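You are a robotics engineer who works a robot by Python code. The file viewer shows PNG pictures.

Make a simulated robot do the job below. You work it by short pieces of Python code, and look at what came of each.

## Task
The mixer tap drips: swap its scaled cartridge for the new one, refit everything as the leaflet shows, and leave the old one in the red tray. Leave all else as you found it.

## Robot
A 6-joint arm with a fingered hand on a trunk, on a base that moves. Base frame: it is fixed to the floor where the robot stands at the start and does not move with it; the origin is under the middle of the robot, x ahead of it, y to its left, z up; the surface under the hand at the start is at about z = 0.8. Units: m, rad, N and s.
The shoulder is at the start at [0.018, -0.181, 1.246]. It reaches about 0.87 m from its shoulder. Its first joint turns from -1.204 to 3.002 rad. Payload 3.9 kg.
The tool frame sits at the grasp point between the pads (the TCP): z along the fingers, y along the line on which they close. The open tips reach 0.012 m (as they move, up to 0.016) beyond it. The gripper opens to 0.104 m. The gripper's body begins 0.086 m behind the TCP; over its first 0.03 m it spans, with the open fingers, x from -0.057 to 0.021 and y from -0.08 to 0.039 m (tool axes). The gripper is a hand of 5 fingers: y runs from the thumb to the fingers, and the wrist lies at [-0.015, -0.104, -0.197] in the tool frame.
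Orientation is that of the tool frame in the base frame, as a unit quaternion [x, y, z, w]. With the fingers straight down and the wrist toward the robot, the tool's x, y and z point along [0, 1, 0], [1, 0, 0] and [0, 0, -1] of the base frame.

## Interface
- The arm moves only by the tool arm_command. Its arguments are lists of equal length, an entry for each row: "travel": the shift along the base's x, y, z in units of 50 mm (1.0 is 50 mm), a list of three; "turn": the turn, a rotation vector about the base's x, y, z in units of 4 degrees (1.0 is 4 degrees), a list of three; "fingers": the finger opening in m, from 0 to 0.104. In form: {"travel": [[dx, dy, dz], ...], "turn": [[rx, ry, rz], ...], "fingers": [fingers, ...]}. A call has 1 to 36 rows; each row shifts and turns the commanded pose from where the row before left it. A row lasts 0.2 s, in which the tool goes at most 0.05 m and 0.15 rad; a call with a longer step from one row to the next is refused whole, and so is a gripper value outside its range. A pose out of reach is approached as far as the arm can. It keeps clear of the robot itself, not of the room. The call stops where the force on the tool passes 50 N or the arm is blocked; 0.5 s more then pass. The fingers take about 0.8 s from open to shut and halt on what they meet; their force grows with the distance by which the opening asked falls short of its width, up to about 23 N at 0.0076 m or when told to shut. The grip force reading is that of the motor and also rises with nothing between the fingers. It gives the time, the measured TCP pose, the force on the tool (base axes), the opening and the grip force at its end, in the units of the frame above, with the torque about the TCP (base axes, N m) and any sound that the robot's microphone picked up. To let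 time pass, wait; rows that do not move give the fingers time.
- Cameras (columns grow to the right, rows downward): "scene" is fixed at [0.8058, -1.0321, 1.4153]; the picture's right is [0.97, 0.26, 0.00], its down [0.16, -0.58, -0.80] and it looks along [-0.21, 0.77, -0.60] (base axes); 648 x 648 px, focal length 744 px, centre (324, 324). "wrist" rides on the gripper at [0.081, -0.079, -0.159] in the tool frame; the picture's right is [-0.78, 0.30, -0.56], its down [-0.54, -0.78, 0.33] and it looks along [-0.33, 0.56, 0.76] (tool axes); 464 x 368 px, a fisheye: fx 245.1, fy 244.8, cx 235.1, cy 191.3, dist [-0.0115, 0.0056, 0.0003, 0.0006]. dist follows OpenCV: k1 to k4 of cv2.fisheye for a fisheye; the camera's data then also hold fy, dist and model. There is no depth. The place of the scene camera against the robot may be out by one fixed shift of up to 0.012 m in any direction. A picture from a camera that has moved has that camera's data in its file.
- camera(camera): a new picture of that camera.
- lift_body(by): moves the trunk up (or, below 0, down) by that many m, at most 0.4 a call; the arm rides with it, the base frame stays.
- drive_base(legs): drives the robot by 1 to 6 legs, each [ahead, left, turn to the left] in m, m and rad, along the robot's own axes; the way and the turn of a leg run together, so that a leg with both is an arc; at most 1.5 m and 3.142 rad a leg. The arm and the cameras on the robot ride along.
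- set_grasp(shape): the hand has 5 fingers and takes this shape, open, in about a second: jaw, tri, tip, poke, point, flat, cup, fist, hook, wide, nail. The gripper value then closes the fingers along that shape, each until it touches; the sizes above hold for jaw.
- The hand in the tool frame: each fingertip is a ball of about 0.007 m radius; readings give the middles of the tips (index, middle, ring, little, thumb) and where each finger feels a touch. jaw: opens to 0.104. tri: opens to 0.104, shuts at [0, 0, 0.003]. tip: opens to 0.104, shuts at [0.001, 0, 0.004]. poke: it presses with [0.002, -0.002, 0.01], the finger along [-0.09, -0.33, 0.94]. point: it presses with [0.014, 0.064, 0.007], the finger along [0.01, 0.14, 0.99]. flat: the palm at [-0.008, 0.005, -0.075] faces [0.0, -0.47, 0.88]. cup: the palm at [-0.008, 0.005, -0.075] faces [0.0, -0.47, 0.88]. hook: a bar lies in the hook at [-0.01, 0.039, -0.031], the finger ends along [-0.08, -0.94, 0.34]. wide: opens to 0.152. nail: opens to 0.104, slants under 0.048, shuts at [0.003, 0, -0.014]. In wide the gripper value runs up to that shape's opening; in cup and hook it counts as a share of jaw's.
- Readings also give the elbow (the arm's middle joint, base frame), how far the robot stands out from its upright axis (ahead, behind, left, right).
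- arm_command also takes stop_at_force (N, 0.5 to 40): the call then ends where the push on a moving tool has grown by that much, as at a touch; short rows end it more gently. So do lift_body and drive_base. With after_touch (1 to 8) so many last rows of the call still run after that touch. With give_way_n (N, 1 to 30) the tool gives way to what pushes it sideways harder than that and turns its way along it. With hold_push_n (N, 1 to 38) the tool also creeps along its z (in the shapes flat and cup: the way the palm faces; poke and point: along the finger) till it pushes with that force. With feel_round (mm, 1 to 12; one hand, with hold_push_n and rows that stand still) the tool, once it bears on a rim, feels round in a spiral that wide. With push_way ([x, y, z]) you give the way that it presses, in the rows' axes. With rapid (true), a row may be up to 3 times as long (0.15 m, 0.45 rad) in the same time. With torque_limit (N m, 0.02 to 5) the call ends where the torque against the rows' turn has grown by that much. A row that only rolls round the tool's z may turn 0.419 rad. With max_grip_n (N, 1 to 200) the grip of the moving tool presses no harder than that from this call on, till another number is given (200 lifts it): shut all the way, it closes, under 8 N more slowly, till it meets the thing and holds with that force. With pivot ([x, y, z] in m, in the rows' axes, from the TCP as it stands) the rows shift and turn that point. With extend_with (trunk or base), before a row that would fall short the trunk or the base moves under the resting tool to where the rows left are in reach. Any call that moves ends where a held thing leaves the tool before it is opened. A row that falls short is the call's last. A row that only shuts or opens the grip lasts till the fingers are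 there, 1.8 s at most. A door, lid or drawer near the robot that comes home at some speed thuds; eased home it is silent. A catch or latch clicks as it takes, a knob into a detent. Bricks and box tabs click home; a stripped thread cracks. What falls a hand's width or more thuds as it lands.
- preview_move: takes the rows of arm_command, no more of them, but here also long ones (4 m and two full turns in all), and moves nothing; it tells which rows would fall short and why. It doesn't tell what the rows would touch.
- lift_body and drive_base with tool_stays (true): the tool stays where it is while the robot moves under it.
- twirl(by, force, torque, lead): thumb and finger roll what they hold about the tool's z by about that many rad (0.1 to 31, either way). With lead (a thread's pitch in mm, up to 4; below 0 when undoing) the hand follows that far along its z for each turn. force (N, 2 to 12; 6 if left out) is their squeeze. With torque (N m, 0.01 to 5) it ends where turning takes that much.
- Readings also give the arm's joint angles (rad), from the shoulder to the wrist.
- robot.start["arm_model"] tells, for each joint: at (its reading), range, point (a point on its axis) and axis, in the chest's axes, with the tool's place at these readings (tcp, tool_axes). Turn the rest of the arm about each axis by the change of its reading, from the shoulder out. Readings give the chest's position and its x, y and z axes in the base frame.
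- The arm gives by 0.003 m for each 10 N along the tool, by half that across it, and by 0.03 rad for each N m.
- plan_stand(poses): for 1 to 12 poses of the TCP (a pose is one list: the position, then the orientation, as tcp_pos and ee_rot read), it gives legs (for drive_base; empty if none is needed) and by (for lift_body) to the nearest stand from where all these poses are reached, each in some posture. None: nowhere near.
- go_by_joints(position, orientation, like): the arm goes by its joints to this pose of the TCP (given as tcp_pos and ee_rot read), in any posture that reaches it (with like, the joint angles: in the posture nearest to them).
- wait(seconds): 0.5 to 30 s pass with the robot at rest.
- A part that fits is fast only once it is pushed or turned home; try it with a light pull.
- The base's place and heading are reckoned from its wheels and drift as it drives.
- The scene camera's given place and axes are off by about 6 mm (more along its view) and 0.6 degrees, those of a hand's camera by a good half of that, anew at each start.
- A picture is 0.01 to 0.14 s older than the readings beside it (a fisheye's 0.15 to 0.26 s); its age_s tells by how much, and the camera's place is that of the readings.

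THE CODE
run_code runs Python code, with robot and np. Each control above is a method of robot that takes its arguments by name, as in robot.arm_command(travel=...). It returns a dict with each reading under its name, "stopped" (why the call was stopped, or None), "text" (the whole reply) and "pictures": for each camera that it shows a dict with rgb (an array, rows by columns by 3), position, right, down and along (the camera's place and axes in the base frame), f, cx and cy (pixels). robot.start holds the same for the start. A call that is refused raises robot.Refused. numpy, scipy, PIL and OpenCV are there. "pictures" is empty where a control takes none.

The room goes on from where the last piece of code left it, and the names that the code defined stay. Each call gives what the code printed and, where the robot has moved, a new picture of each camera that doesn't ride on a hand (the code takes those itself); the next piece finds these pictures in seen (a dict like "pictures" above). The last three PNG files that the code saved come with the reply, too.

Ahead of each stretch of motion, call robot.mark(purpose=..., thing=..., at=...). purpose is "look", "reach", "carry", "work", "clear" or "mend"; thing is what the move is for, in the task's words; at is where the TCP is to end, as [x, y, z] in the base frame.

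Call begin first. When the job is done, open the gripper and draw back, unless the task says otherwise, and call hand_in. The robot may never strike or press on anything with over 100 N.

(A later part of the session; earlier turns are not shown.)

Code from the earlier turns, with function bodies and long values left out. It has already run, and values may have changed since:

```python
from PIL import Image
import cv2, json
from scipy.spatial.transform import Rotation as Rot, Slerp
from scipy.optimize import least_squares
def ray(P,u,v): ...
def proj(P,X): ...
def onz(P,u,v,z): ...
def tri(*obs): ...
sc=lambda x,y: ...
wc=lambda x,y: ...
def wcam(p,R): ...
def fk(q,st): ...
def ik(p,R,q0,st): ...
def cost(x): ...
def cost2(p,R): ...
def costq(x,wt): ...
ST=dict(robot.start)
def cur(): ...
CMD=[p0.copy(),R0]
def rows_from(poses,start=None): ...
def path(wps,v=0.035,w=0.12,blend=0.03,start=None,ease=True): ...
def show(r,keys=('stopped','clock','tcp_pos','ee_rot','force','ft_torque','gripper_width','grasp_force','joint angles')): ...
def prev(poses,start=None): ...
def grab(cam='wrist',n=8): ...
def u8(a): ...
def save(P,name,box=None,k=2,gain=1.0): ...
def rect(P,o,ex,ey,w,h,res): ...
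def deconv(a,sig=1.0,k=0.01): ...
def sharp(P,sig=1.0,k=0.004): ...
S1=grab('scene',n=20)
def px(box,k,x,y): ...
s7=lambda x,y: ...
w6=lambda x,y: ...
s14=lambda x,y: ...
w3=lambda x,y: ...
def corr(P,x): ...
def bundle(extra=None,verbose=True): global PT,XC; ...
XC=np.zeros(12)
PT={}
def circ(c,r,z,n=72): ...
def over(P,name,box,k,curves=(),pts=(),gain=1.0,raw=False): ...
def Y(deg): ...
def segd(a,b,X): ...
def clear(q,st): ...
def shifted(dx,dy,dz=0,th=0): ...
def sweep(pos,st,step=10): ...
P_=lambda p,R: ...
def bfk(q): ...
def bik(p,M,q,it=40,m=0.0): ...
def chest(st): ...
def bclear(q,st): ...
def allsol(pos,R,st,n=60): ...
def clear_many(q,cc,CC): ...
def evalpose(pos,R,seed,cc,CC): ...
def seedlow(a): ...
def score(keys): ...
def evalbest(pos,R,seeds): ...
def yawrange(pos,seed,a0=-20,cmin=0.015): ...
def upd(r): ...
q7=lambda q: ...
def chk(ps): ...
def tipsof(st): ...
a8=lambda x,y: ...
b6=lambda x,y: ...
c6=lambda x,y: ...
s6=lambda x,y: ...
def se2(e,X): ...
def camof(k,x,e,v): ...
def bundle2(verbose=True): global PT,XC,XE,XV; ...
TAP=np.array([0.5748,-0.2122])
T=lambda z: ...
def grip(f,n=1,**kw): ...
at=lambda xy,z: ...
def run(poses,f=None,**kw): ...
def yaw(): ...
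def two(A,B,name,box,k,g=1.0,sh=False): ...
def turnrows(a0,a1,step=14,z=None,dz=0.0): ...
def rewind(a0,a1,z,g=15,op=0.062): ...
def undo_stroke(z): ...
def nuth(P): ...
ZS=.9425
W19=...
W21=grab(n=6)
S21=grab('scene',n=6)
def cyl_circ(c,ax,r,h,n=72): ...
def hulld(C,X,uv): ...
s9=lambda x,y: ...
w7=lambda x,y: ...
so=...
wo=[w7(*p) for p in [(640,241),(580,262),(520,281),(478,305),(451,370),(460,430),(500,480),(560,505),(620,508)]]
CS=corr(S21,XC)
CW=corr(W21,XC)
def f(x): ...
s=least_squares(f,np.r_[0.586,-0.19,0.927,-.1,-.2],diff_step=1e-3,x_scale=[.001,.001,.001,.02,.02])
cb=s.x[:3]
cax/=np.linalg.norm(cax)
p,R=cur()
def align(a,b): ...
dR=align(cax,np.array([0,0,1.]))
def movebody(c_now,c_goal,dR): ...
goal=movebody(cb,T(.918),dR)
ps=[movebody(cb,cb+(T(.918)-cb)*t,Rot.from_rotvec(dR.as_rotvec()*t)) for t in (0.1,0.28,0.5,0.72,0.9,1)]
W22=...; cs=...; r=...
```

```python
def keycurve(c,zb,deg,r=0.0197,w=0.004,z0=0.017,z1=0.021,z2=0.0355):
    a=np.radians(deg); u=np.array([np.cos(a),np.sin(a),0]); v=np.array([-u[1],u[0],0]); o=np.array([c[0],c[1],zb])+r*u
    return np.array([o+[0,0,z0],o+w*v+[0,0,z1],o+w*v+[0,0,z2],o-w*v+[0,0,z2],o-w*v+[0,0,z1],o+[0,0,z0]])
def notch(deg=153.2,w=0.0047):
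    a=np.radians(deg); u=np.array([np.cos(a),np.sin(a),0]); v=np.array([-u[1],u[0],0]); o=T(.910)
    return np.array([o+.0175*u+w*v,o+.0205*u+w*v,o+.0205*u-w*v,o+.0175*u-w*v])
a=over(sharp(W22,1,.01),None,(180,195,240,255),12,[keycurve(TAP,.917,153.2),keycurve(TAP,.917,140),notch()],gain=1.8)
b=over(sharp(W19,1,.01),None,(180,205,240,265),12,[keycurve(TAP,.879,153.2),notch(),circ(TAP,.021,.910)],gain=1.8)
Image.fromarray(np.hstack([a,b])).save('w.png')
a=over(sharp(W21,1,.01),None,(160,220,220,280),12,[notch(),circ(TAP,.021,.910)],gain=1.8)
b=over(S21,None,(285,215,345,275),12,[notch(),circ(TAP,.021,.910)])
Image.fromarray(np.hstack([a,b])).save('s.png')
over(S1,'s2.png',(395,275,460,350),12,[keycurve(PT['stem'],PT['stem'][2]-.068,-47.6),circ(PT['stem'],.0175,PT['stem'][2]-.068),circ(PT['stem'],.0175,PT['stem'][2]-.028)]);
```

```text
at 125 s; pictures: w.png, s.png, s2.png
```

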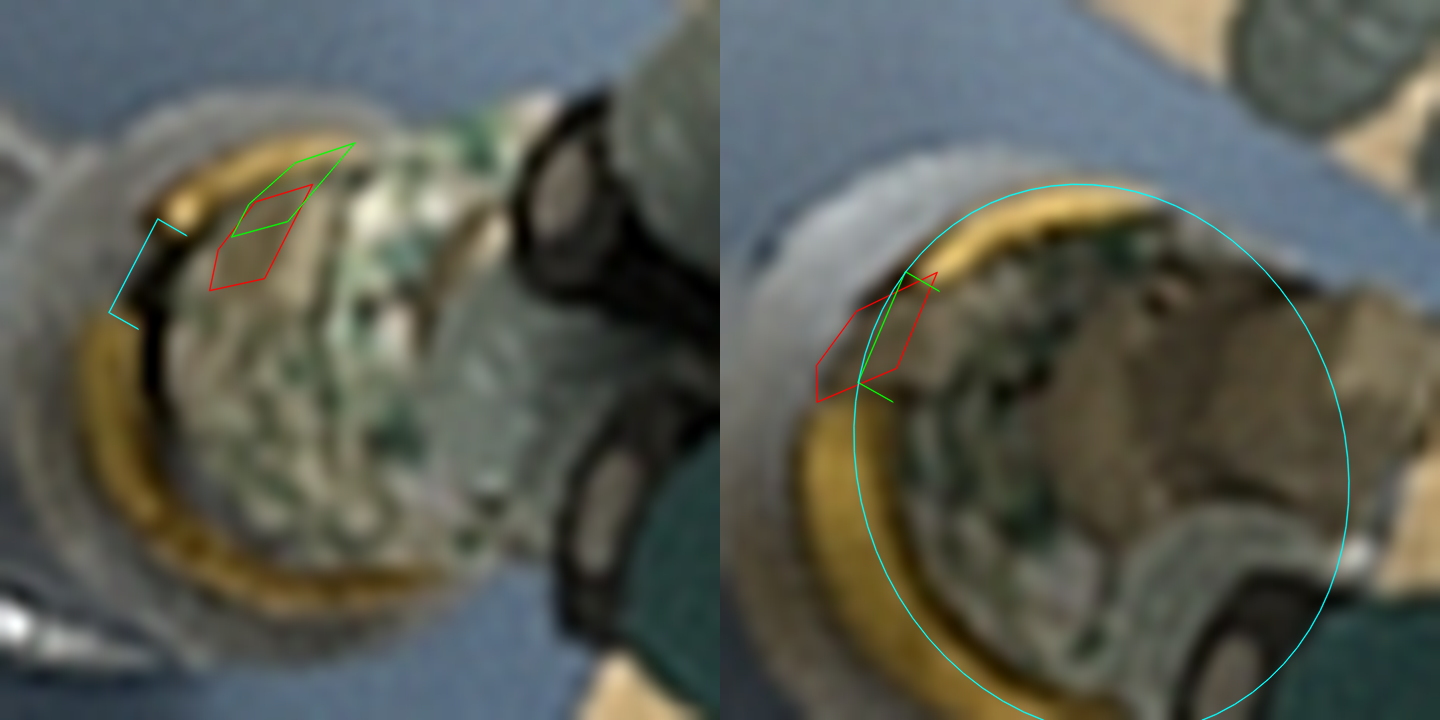

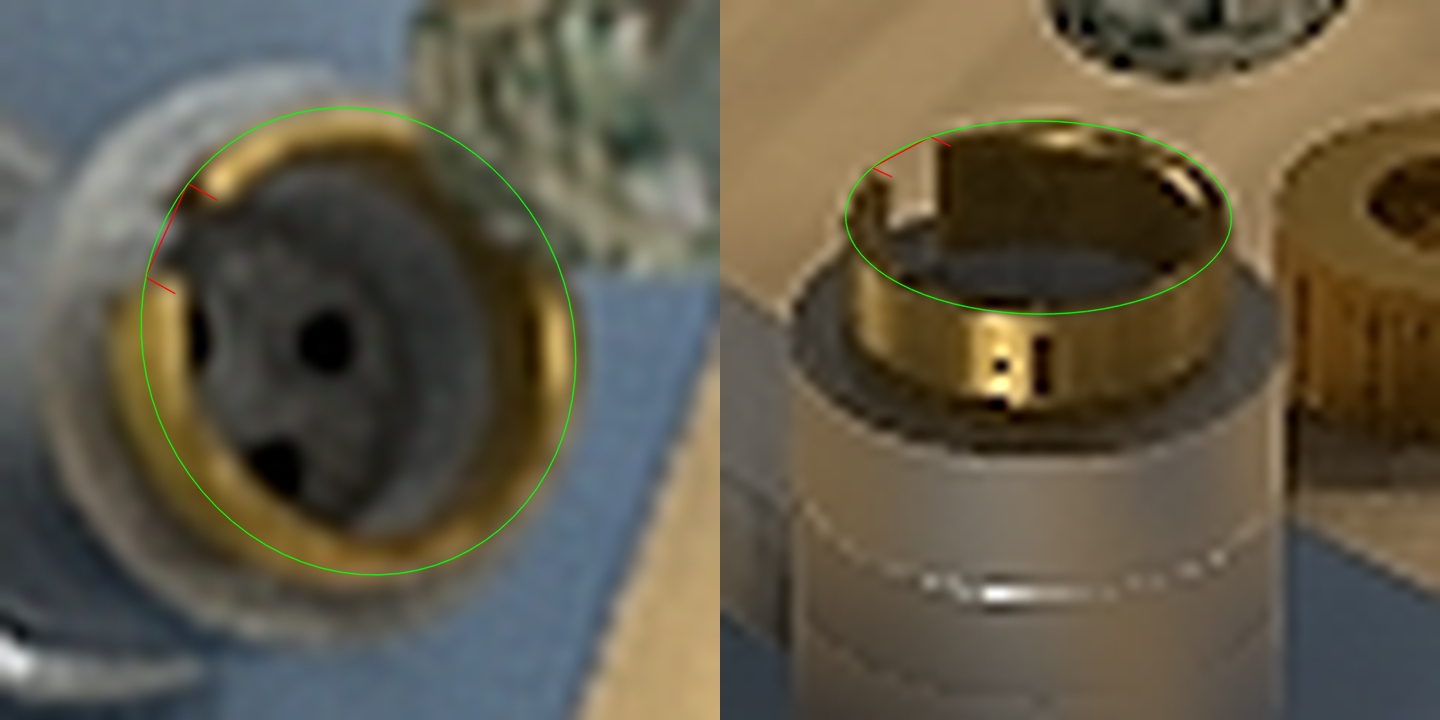

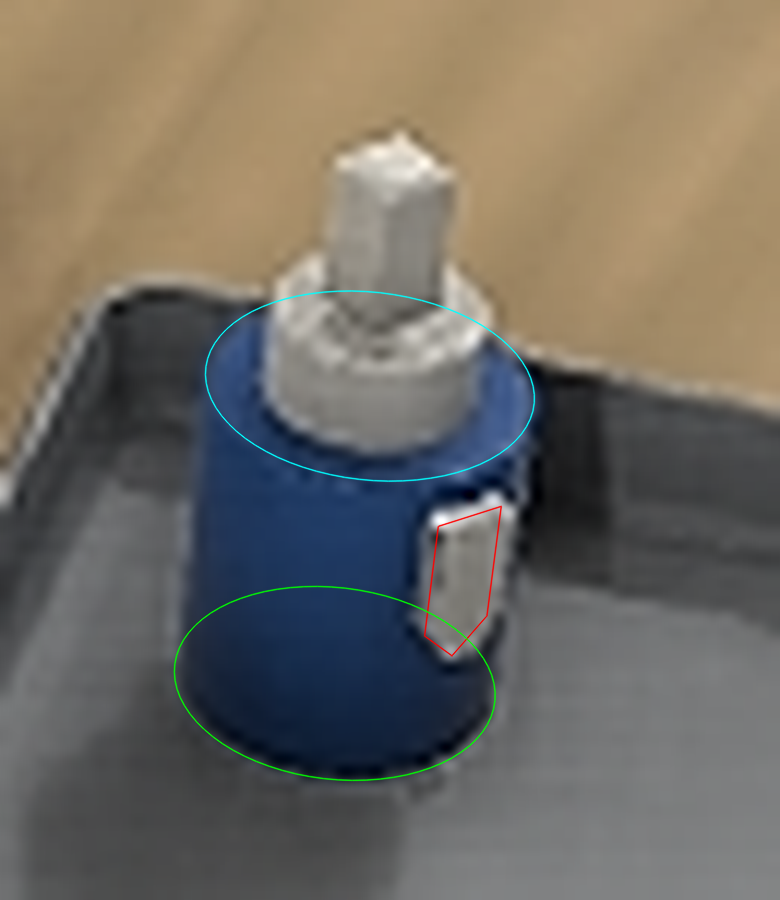

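```python
p,R=CMD[0].copy(),CMD[1]
r=run([(p-[0,0,d],R) for d in np.linspace(0,.037,11)[1:]],stop_at_force=5); print(r['fingertips'])
W23=grab(n=4); S23=grab('scene',n=4)
cs=[circ(TAP,.0175,.919),circ(TAP,.021,.910)]
over(S23,'s.png',(275,170,350,270),12,cs); over(sharp(W23,1,.02),'w.png',(160,190,270,290),10,cs,gain=1.4);
```

```text
{'stopped': "stopped in row 10: the force on the tool changed by as much as was asked; the commanded pose now lies on the row's line, as far along as the tool got", 'clock': 128.1, 'tcp_pos': [0.5725, -0.2207, 0.9502], 'ee_rot': [0.233, 0.965, -0.108, -0.056], 'force': [-0.4, -0.6, -1.7], 'ft_torque': [-0.01, -0.02, -0.02], 'gripper_width': 0.0, 'grasp_force': 13.4, 'joint angles': [0.309, 0.674, 0.0, 1.66, 1.033, -1.703, -0.752]}
  > touch: [-, [-0.0029, 0.0132, -0.0074], -, -, -]
  > joints allow a turn about the tool's z of: [2.793, -0.524]
  > stopped in row 10: the force on the tool changed by as much as was asked; the commanded pose now lies on the row's line, as far along as the tool got
  err [0.0021 0.0013 0.005 ] [-0.1312 -0.1098 -0.3279] yaw 63.3
[[0.0096, 0.0011, 0.0035], [-0.0101, -0.0024, 0.0009], [-0.0239, -0.0036, -0.0662], [-0.0362, -0.0059, -0.07], [0.001, 0.0006, -0.0002]]
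at 128 s; pictures: scene, s.png, w.png
```

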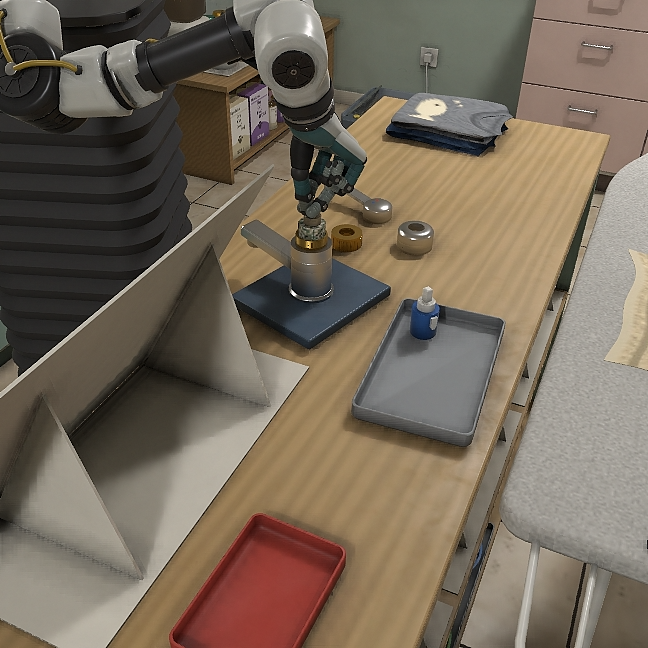

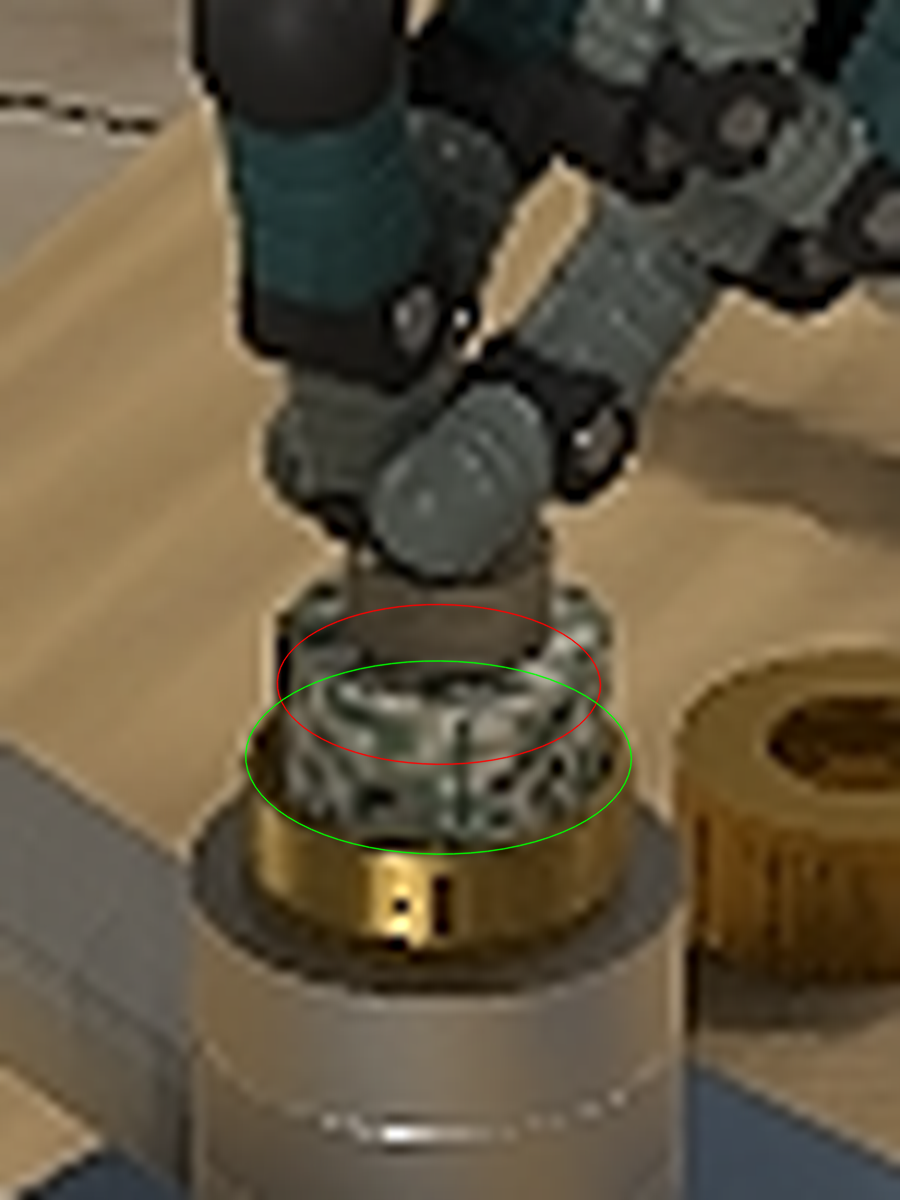

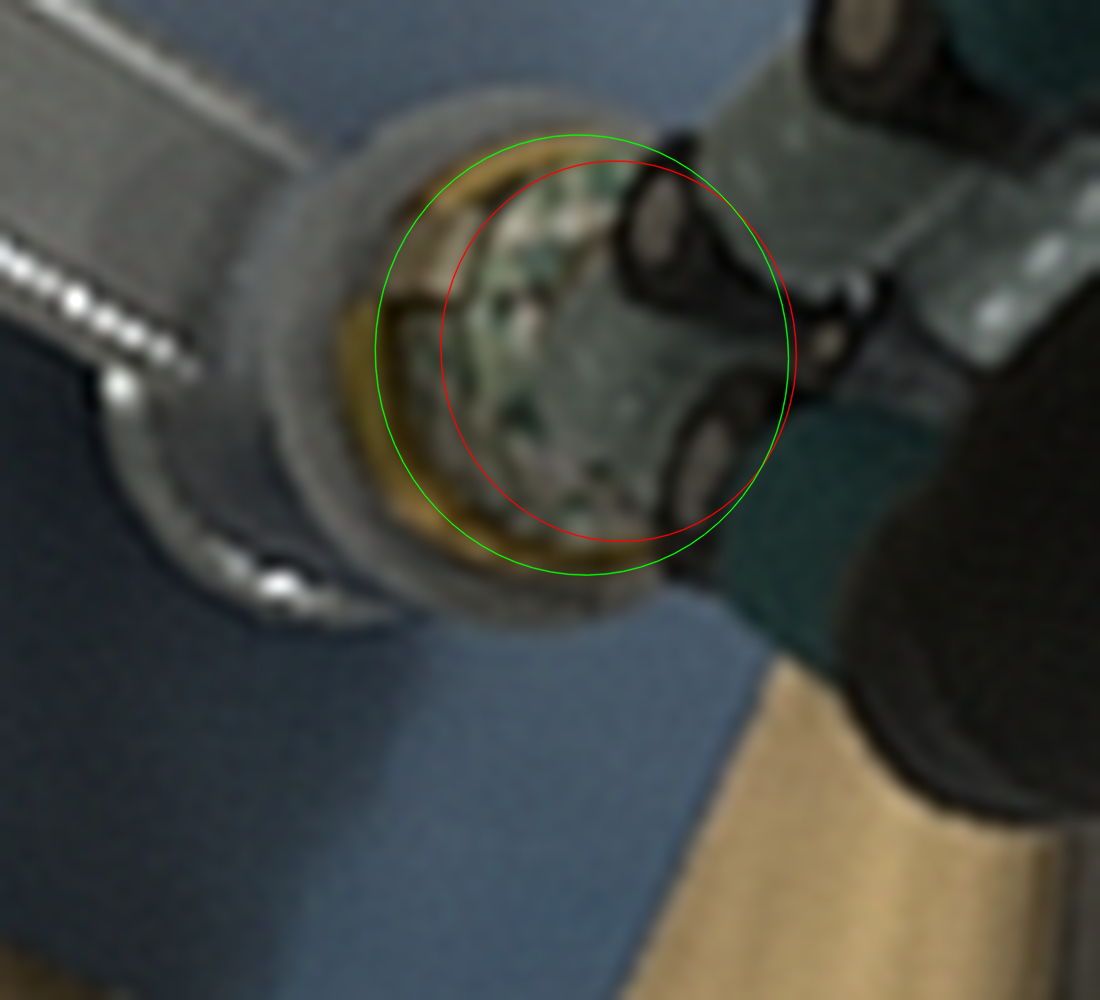

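```python
r=run([(CMD[0].copy(),CMD[1])]*5,f=[0.008,0.016,0.026,0.038,0.052]); print(r['fingertips'])
W24=grab(n=4); S24=grab('scene',n=4)
cs=[circ(TAP,.0175,.919),circ(TAP,.021,.910),circ(TAP,.0115,.929),circ(TAP,.0064,.947)]
over(S24,'s.png',(275,170,350,270),12,cs); over(sharp(W24,1,.02),'w.png',(160,190,270,290),10,cs,gain=1.4);
```

```text
{'stopped': None, 'clock': 131.4, 'tcp_pos': [0.5721, -0.221, 0.9507], 'ee_rot': [0.233, 0.965, -0.108, -0.056], 'force': [-0.2, -0.5, -0.1], 'ft_torque': [0.02, 0.03, 0.0], 'gripper_width': 0.05, 'grasp_force': 0.0, 'joint angles': [0.309, 0.674, 0.0, 1.66, 1.035, -1.703, -0.754]}
  > mean force: [-2.08, -3.67, 1.08]
  > joints allow a turn about the tool's z of: [2.793, -0.524]
  err [0.0017 0.001  0.0005] [-0.1312 -0.1098 -0.3279] yaw 63.3
[[0.0083, 0.033, 0.0044], [-0.007, 0.0335, 0.0045], [-0.0247, -0.007, -0.055], [-0.0361, -0.0079, -0.0622], [-0.0007, -0.033, 0.0022]]
at 131 s; pictures: scene, s.png, w.png
```

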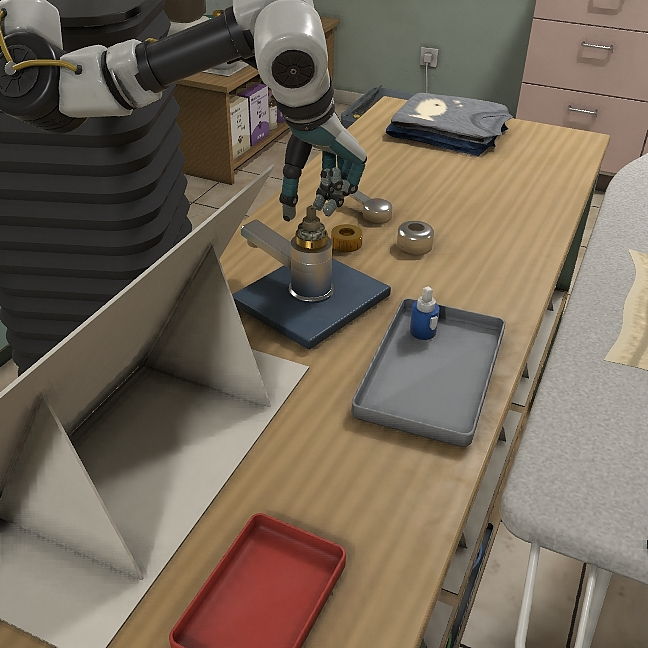

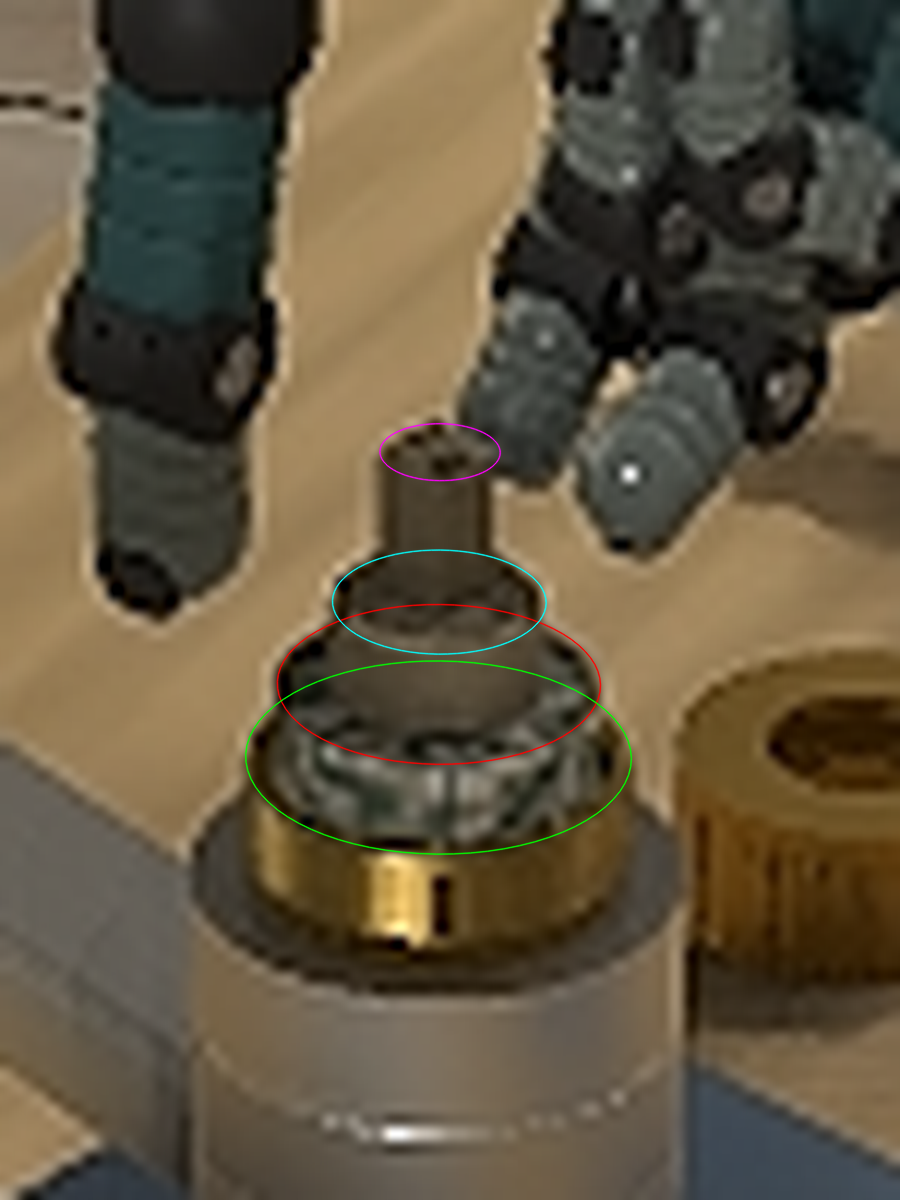

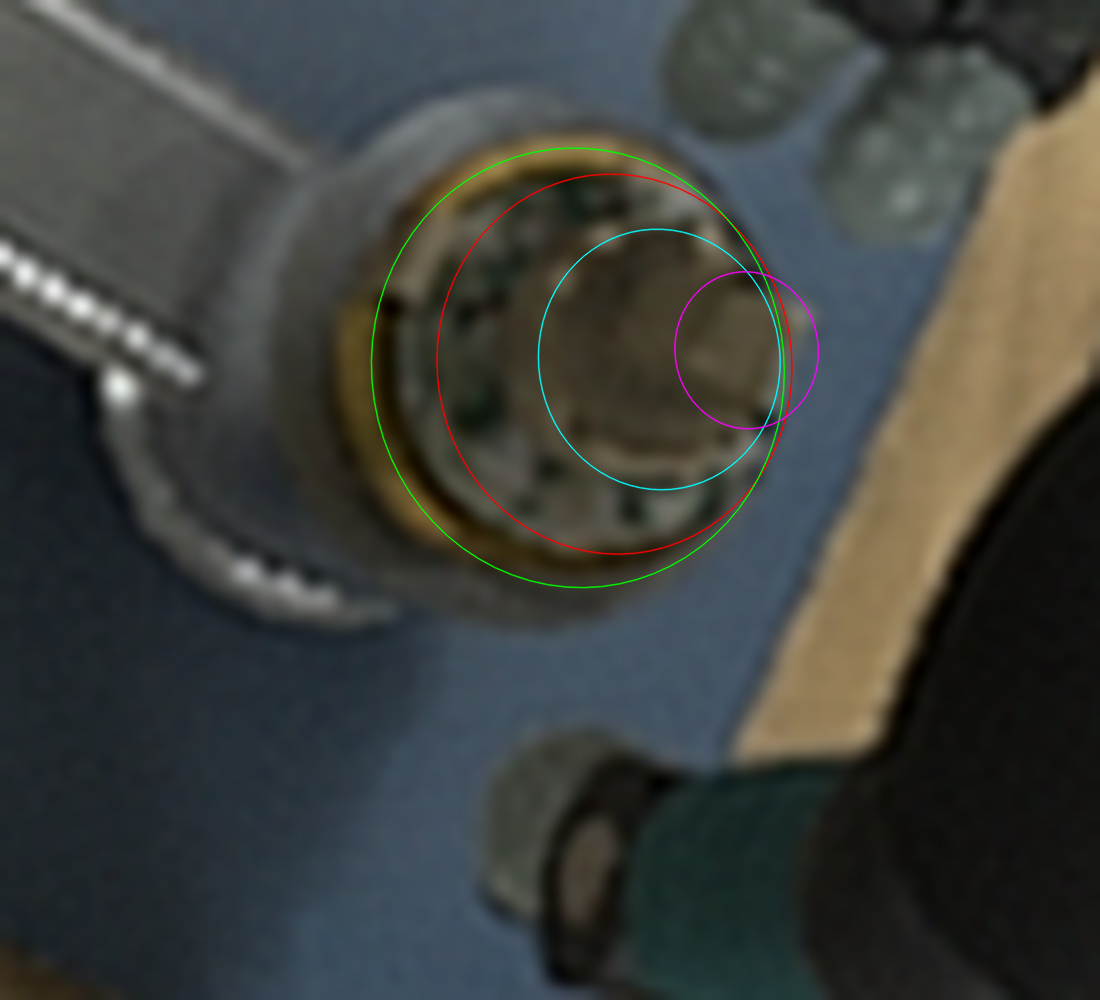

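```python
ZC=.930
robot.mark(purpose='mend',thing='old cartridge',at=T(ZC).tolist())
ps=path([(T(ZC),Y(50))],v=0.012,w=0.09); chk(ps)
r=run(ps,f=np.linspace(.052,.040,len(ps))); print(r['fingertips'])
W25=grab(n=4); S25=grab('scene',n=4); ST25=dict(ST)
over(S25,'s.png',(275,170,350,270),12,cs,tipsof(ST)[[0,1,4]]); over(sharp(W25,1,.02),'w.png',(170,180,280,290),10,cs,tipsof(ST)[[0,1,4]],gain=1.4);
```

```text
chk: rows 5 max err 0.0000 min clear 0.032 min margin 0.37 end q [ 0.05  0.83  1.76  1.2  -1.2  -0.59]
{'stopped': None, 'clock': 133.5, 'tcp_pos': [0.5748, -0.2129, 0.9303], 'ee_rot': [0.344, 0.939, -0.002, -0.001], 'force': [0.6, 0.7, 0.0], 'ft_torque': [-0.02, 0.03, 0.01], 'gripper_width': 0.0393, 'grasp_force': 0.0, 'joint angles': [0.052, 0.824, 0.0, 1.778, 1.175, -1.211, -0.567]}
  > joints allow a turn about the tool's z of: [2.618, -1.047]
  err [ 0.     -0.0007  0.0003] [-0.1762  0.1861 -0.2403] yaw 49.8
[[0.0093, 0.026, 0.0042], [-0.0088, 0.0262, 0.0038], [-0.0247, -0.007, -0.055], [-0.0361, -0.007, -0.0609], [0.0005, -0.028, 0.0033]]
at 134 s; pictures: scene, s.png, w.png
```

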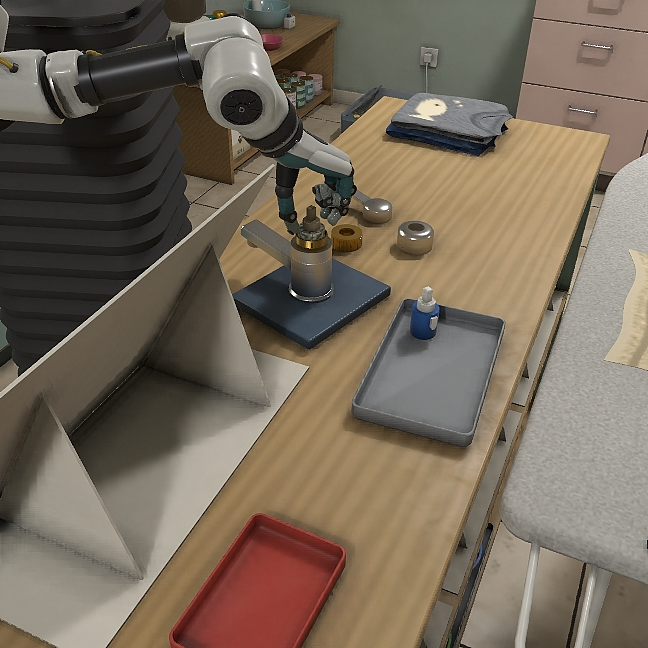

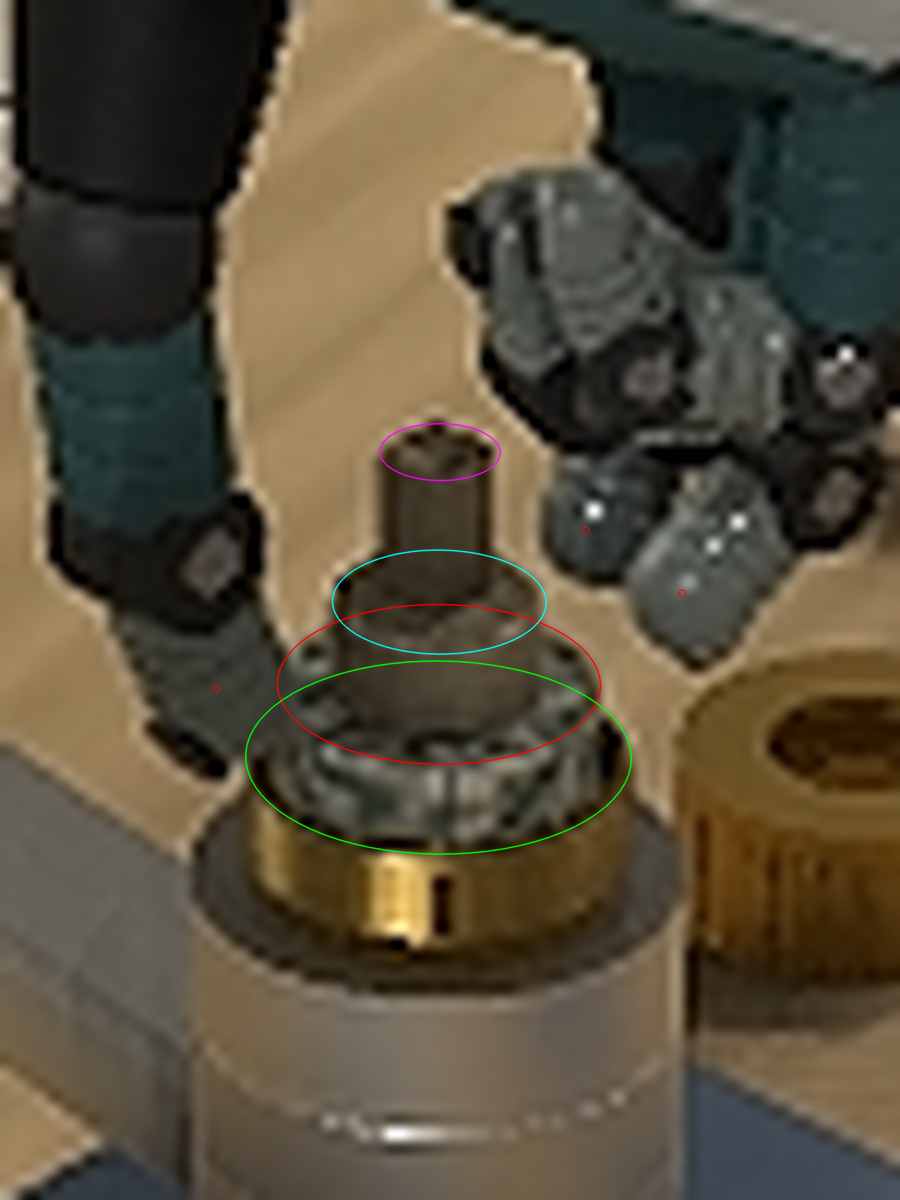

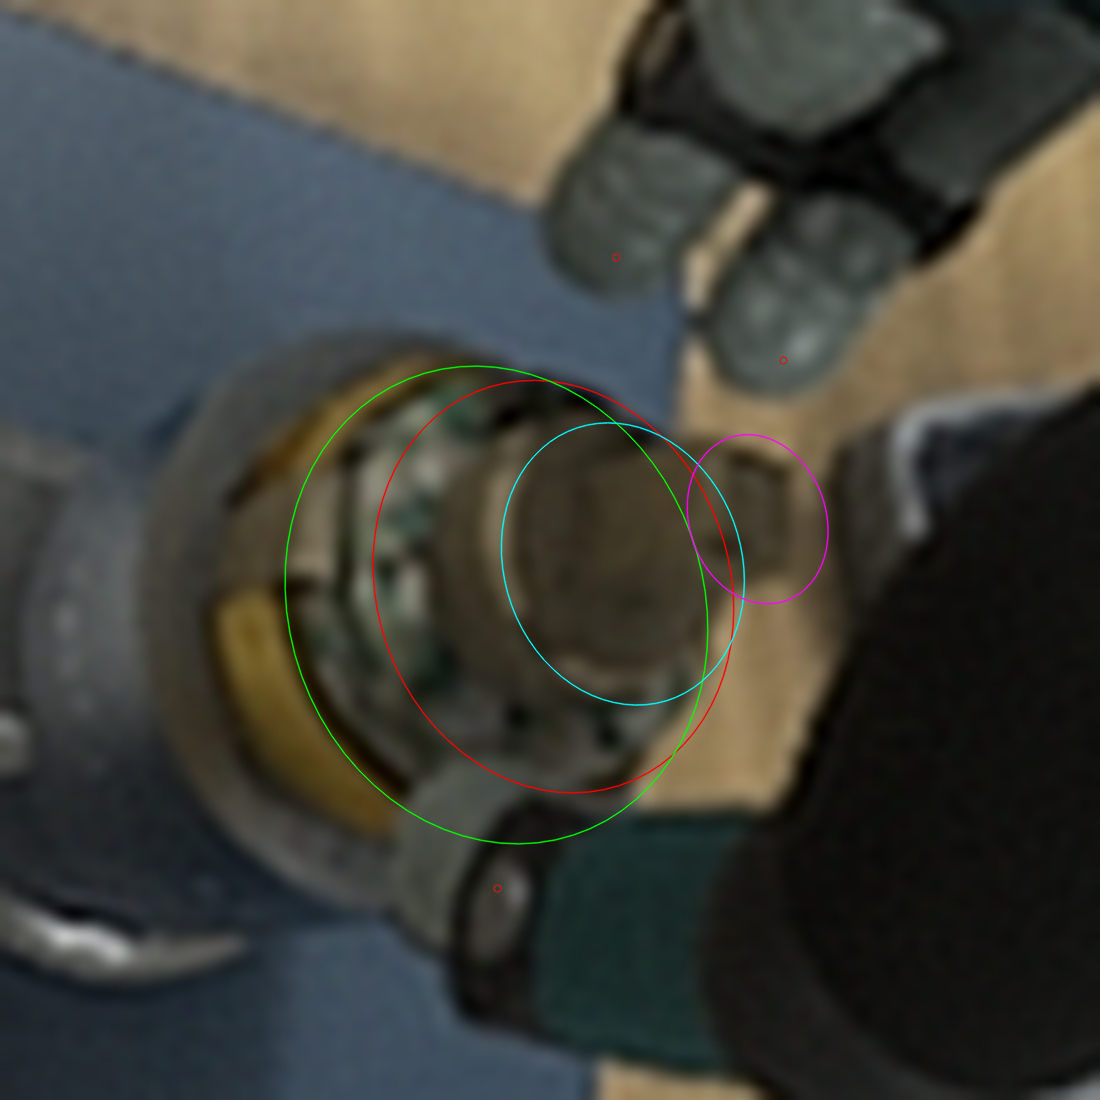

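```python
r=grip(0.0,2,max_grip_n=9)
W26=grab(n=4); S26=grab('scene',n=4); ST26=dict(ST)
if 0.012<r['gripper_width']<0.024:
    robot.mark(purpose='work',thing='old cartridge',at=T(.975).tolist())
    r=run([(T(z),Y(50)) for z in np.linspace(ZC,.975,8)[1:]],stop_at_force=8); print(r['fingertips'])
W27=grab(n=4); S27=grab('scene',n=4); ST27=dict(ST)
two(W26,W27,'w.png',(160,180,280,300),6,1.4,True); two(S26,S27,'s.png',(275,160,350,270),9)
```

```text
{'stopped': None, 'clock': 135.1, 'tcp_pos': [0.5749, -0.2106, 0.9298], 'ee_rot': [0.344, 0.939, -0.001, 0.0], 'force': [1.3, 1.1, 1.0], 'ft_torque': [0.05, -0.09, 0.0], 'gripper_width': 0.0161, 'grasp_force': 7.2, 'joint angles': [0.052, 0.826, 0.0, 1.778, 1.176, -1.208, -0.567]}
  > mean force: [0.32, 0.37, 0.6]
  > touch: [[0.0057, 0.0145, 0.0119], [-0.0035, 0.0158, 0.012], -, -, [0.0003, -0.0124, 0.0025]]
  > joints allow a turn about the tool's z of: [2.618, -1.047]
  err [ 0.0001  0.0016 -0.0002] [-0.1077  0.0392 -0.2403] yaw 49.8
  tips [[0.009, 0.014, 0.0032], [-0.0072, 0.0187, 0.0044], [-0.0254, -0.0072, -0.0574], [-0.036, -0.0083, -0.0639], [0.0, -0.0177, 0.0025]]
{'stopped': None, 'clock': 137.4, 'tcp_pos': [0.5729, -0.2126, 0.9734], 'ee_rot': [0.344, 0.939, -0.002, -0.001], 'force': [-0.6, -0.3, -0.1], 'ft_torque': [0.03, -0.03, -0.01], 'gripper_width': 0.0136, 'grasp_force': 7.6, 'joint angles': [0.054, 0.934, 0.0, 1.866, 1.246, -1.218, -0.469]}
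  > touch: [[0.0071, 0.0099, 0.0038], [-0.0067, 0.0108, 0.0043], -, -, [-0.0001, -0.0098, 0.003]]
  > joints allow a turn about the tool's z of: [2.443, -0.873]
  err [-0.0019 -0.0004 -0.0016] [-0.1762  0.1861 -0.2403] yaw 49.8
[[0.009, 0.014, 0.0032], [-0.0096, 0.0148, 0.004], [-0.0247, -0.0041, -0.066], [-0.0373, -0.0052, -0.0705], [0.0002, -0.0163, 0.0031]]
at 137 s; pictures: scene, w.png, s.png
```

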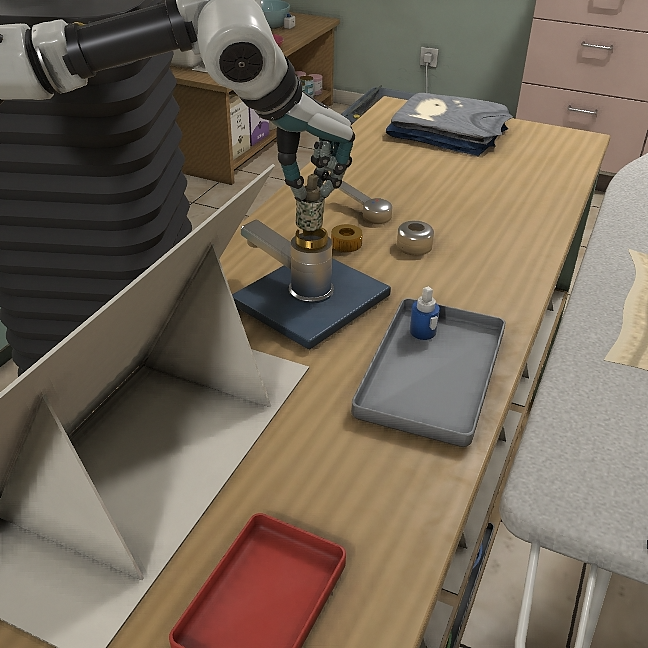

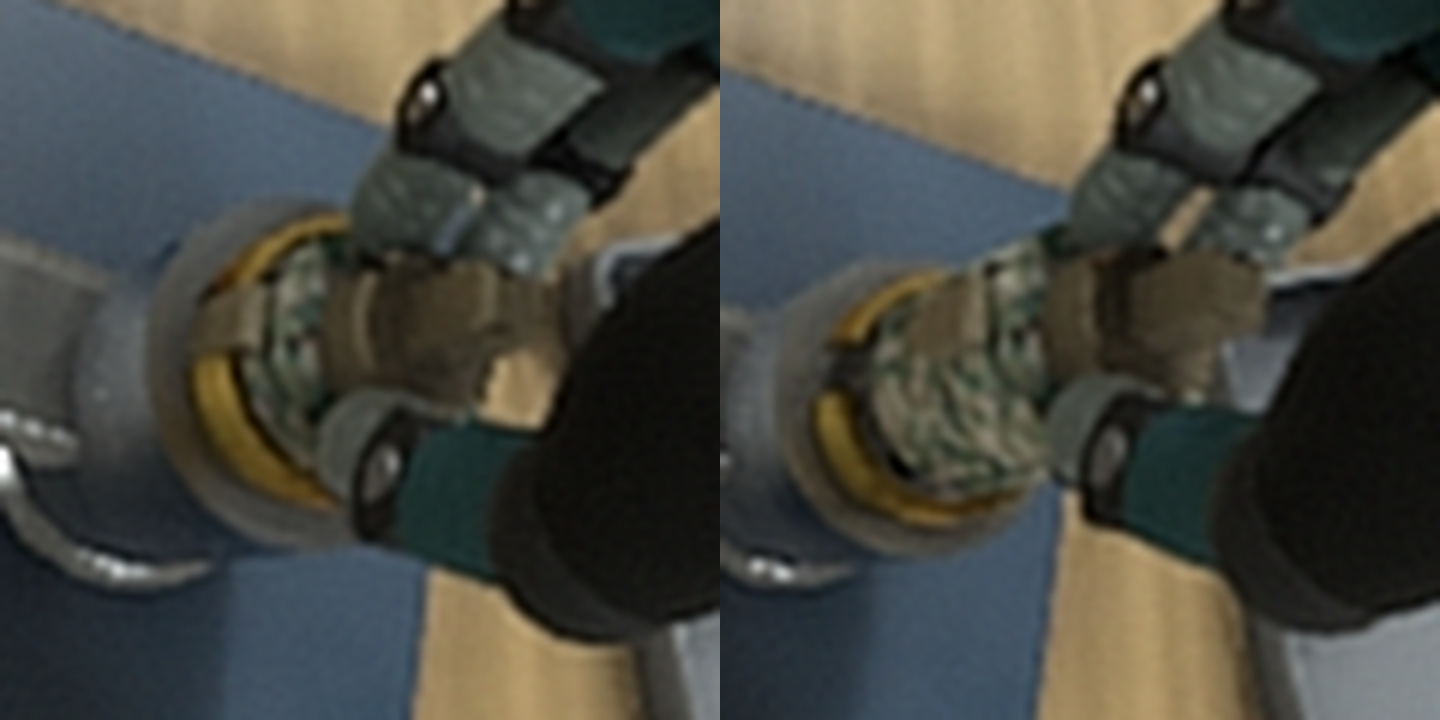

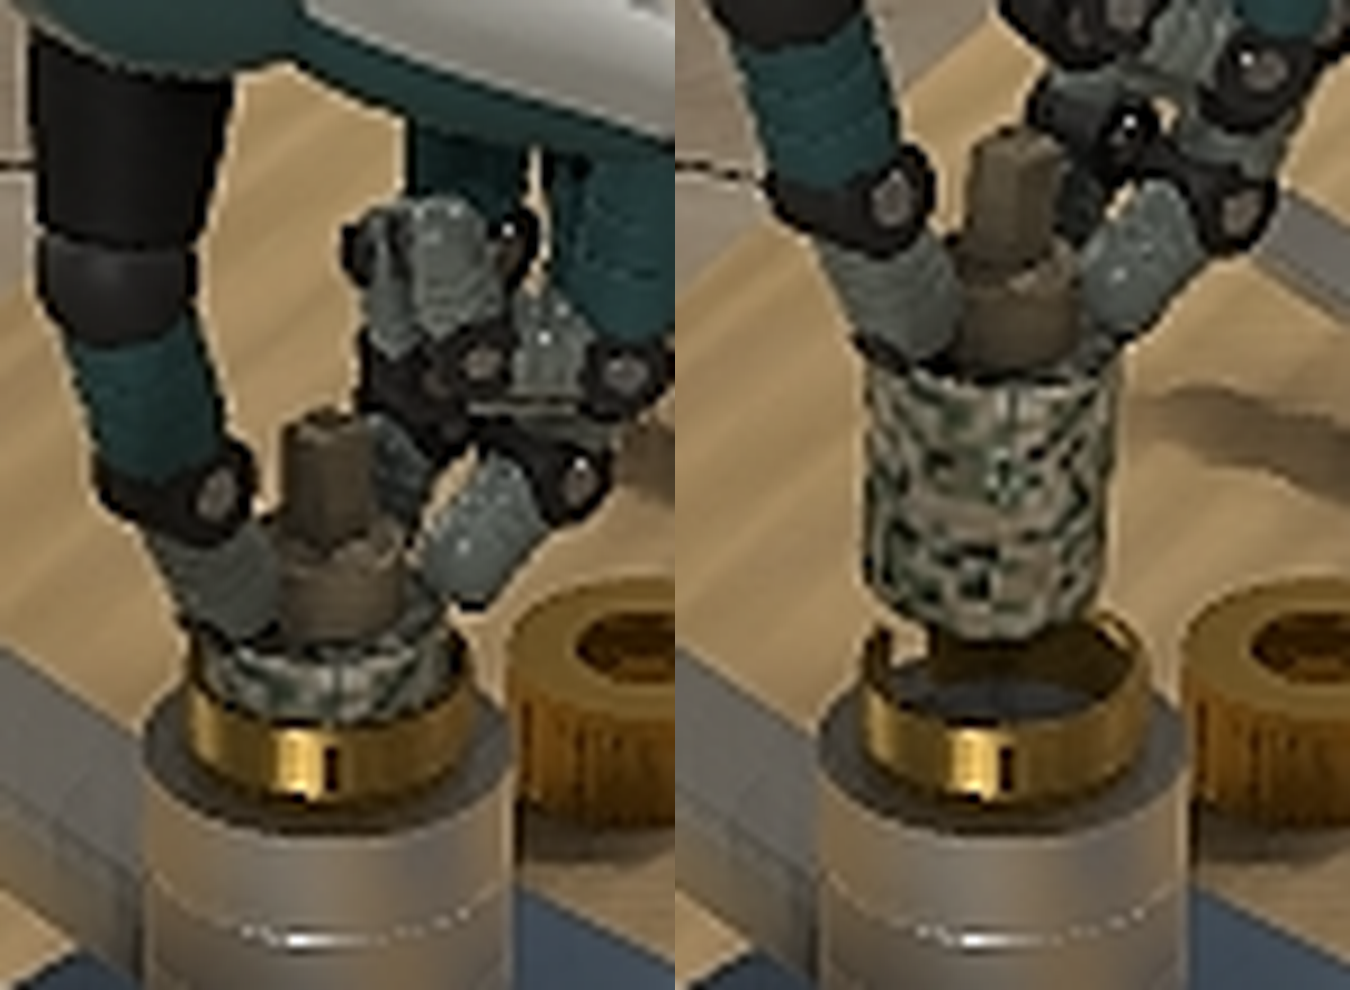

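```python
PO=np.array([0.735,-0.122])
robot.mark(purpose='carry',thing='old cartridge',at=at(PO,.854).tolist())
ps=path([(np.array([.65,-.17,.975]),Y(40)),(at(PO,.92),Y(25)),(at(PO,.866),Y(25))],v=0.033); chk(ps); r=prev(ps)
if 'every row' in r['text']:
    r=run(ps)
    r=run([(at(PO,z),Y(25)) for z in np.arange(.863,.8465,-.002)],stop_at_force=2.5); print(r['fingertips'])
    W28=grab(n=4); S28=grab('scene',n=6); ST28=dict(ST); save(S28,'s.png',box=(370,190,500,350),k=7)
```

```text
chk: rows 9 max err 0.0000 min clear 0.054 min margin 0.60 end q [ 0.61  0.24  1.02  0.46 -1.05 -0.45]
every row is in reach
fingertips at the last pose, as now bent (base frame): [[0.744, -0.108, 0.861], [0.753, -0.124, 0.861], [0.742, -0.146, 0.931], [0.747, -0.157, 0.936], [0.721, -0.128, 0.862]]
{'stopped': None, 'clock': 140.3, 'tcp_pos': [0.7332, -0.1203, 0.8645], 'ee_rot': [0.537, 0.843, -0.001, 0.001], 'force': [-0.1, -0.8, -0.3], 'ft_torque': [-0.05, -0.01, 0.02], 'gripper_width': 0.0139, 'grasp_force': 8.8, 'joint angles': [0.59, 0.237, 0.0, 1.058, 0.447, -1.058, -0.433]}
  > touch: [[0.0067, 0.0096, 0.0041], [-0.006, 0.0101, 0.0037], -, -, [-0.0001, -0.0103, 0.0027]]
  > joints allow a turn about the tool's z of: [1.745, -0.524]
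  err [-0.0018  0.0017 -0.0015] [-0.1583 -0.0351  0.0049] yaw 25.0
{'stopped': "stopped in row 8: the force on the tool changed by as much as was asked; the commanded pose now lies on the row's line, as far along as the tool got", 'clock': 142.5, 'tcp_pos': [0.7366, -0.1217, 0.8522], 'ee_rot': [0.537, 0.843, -0.001, 0.001], 'force': [-1.0, -0.6, -0.4], 'ft_torque': [0.0, 0.0, -0.01], 'gripper_width': 0.0136, 'grasp_force': 8.8, 'joint angles': [0.606, 0.23, 0.0, 0.997, 0.452, -1.018, -0.456]}
  > touch: [[0.0075, 0.0101, 0.0037], [-0.0059, 0.0104, 0.0036], -, -, [0.0, -0.0106, 0.003]]
  > joints allow a turn about the tool's z of: [1.571, -0.524]
  > stopped in row 8: the force on the tool changed by as much as was asked; the commanded pose now lies on the row's line, as far along as the tool got
  err [0.0016 0.0003 0.0052] [-0.1583 -0.0351  0.0049] yaw 25.0
[[0.009, 0.014, 0.0032], [-0.0093, 0.0145, 0.0048], [-0.0247, -0.0041, -0.066], [-0.0373, -0.0052, -0.0705], [0.0002, -0.0163, 0.0031]]
at 142 s; pictures: scene, s.png
```

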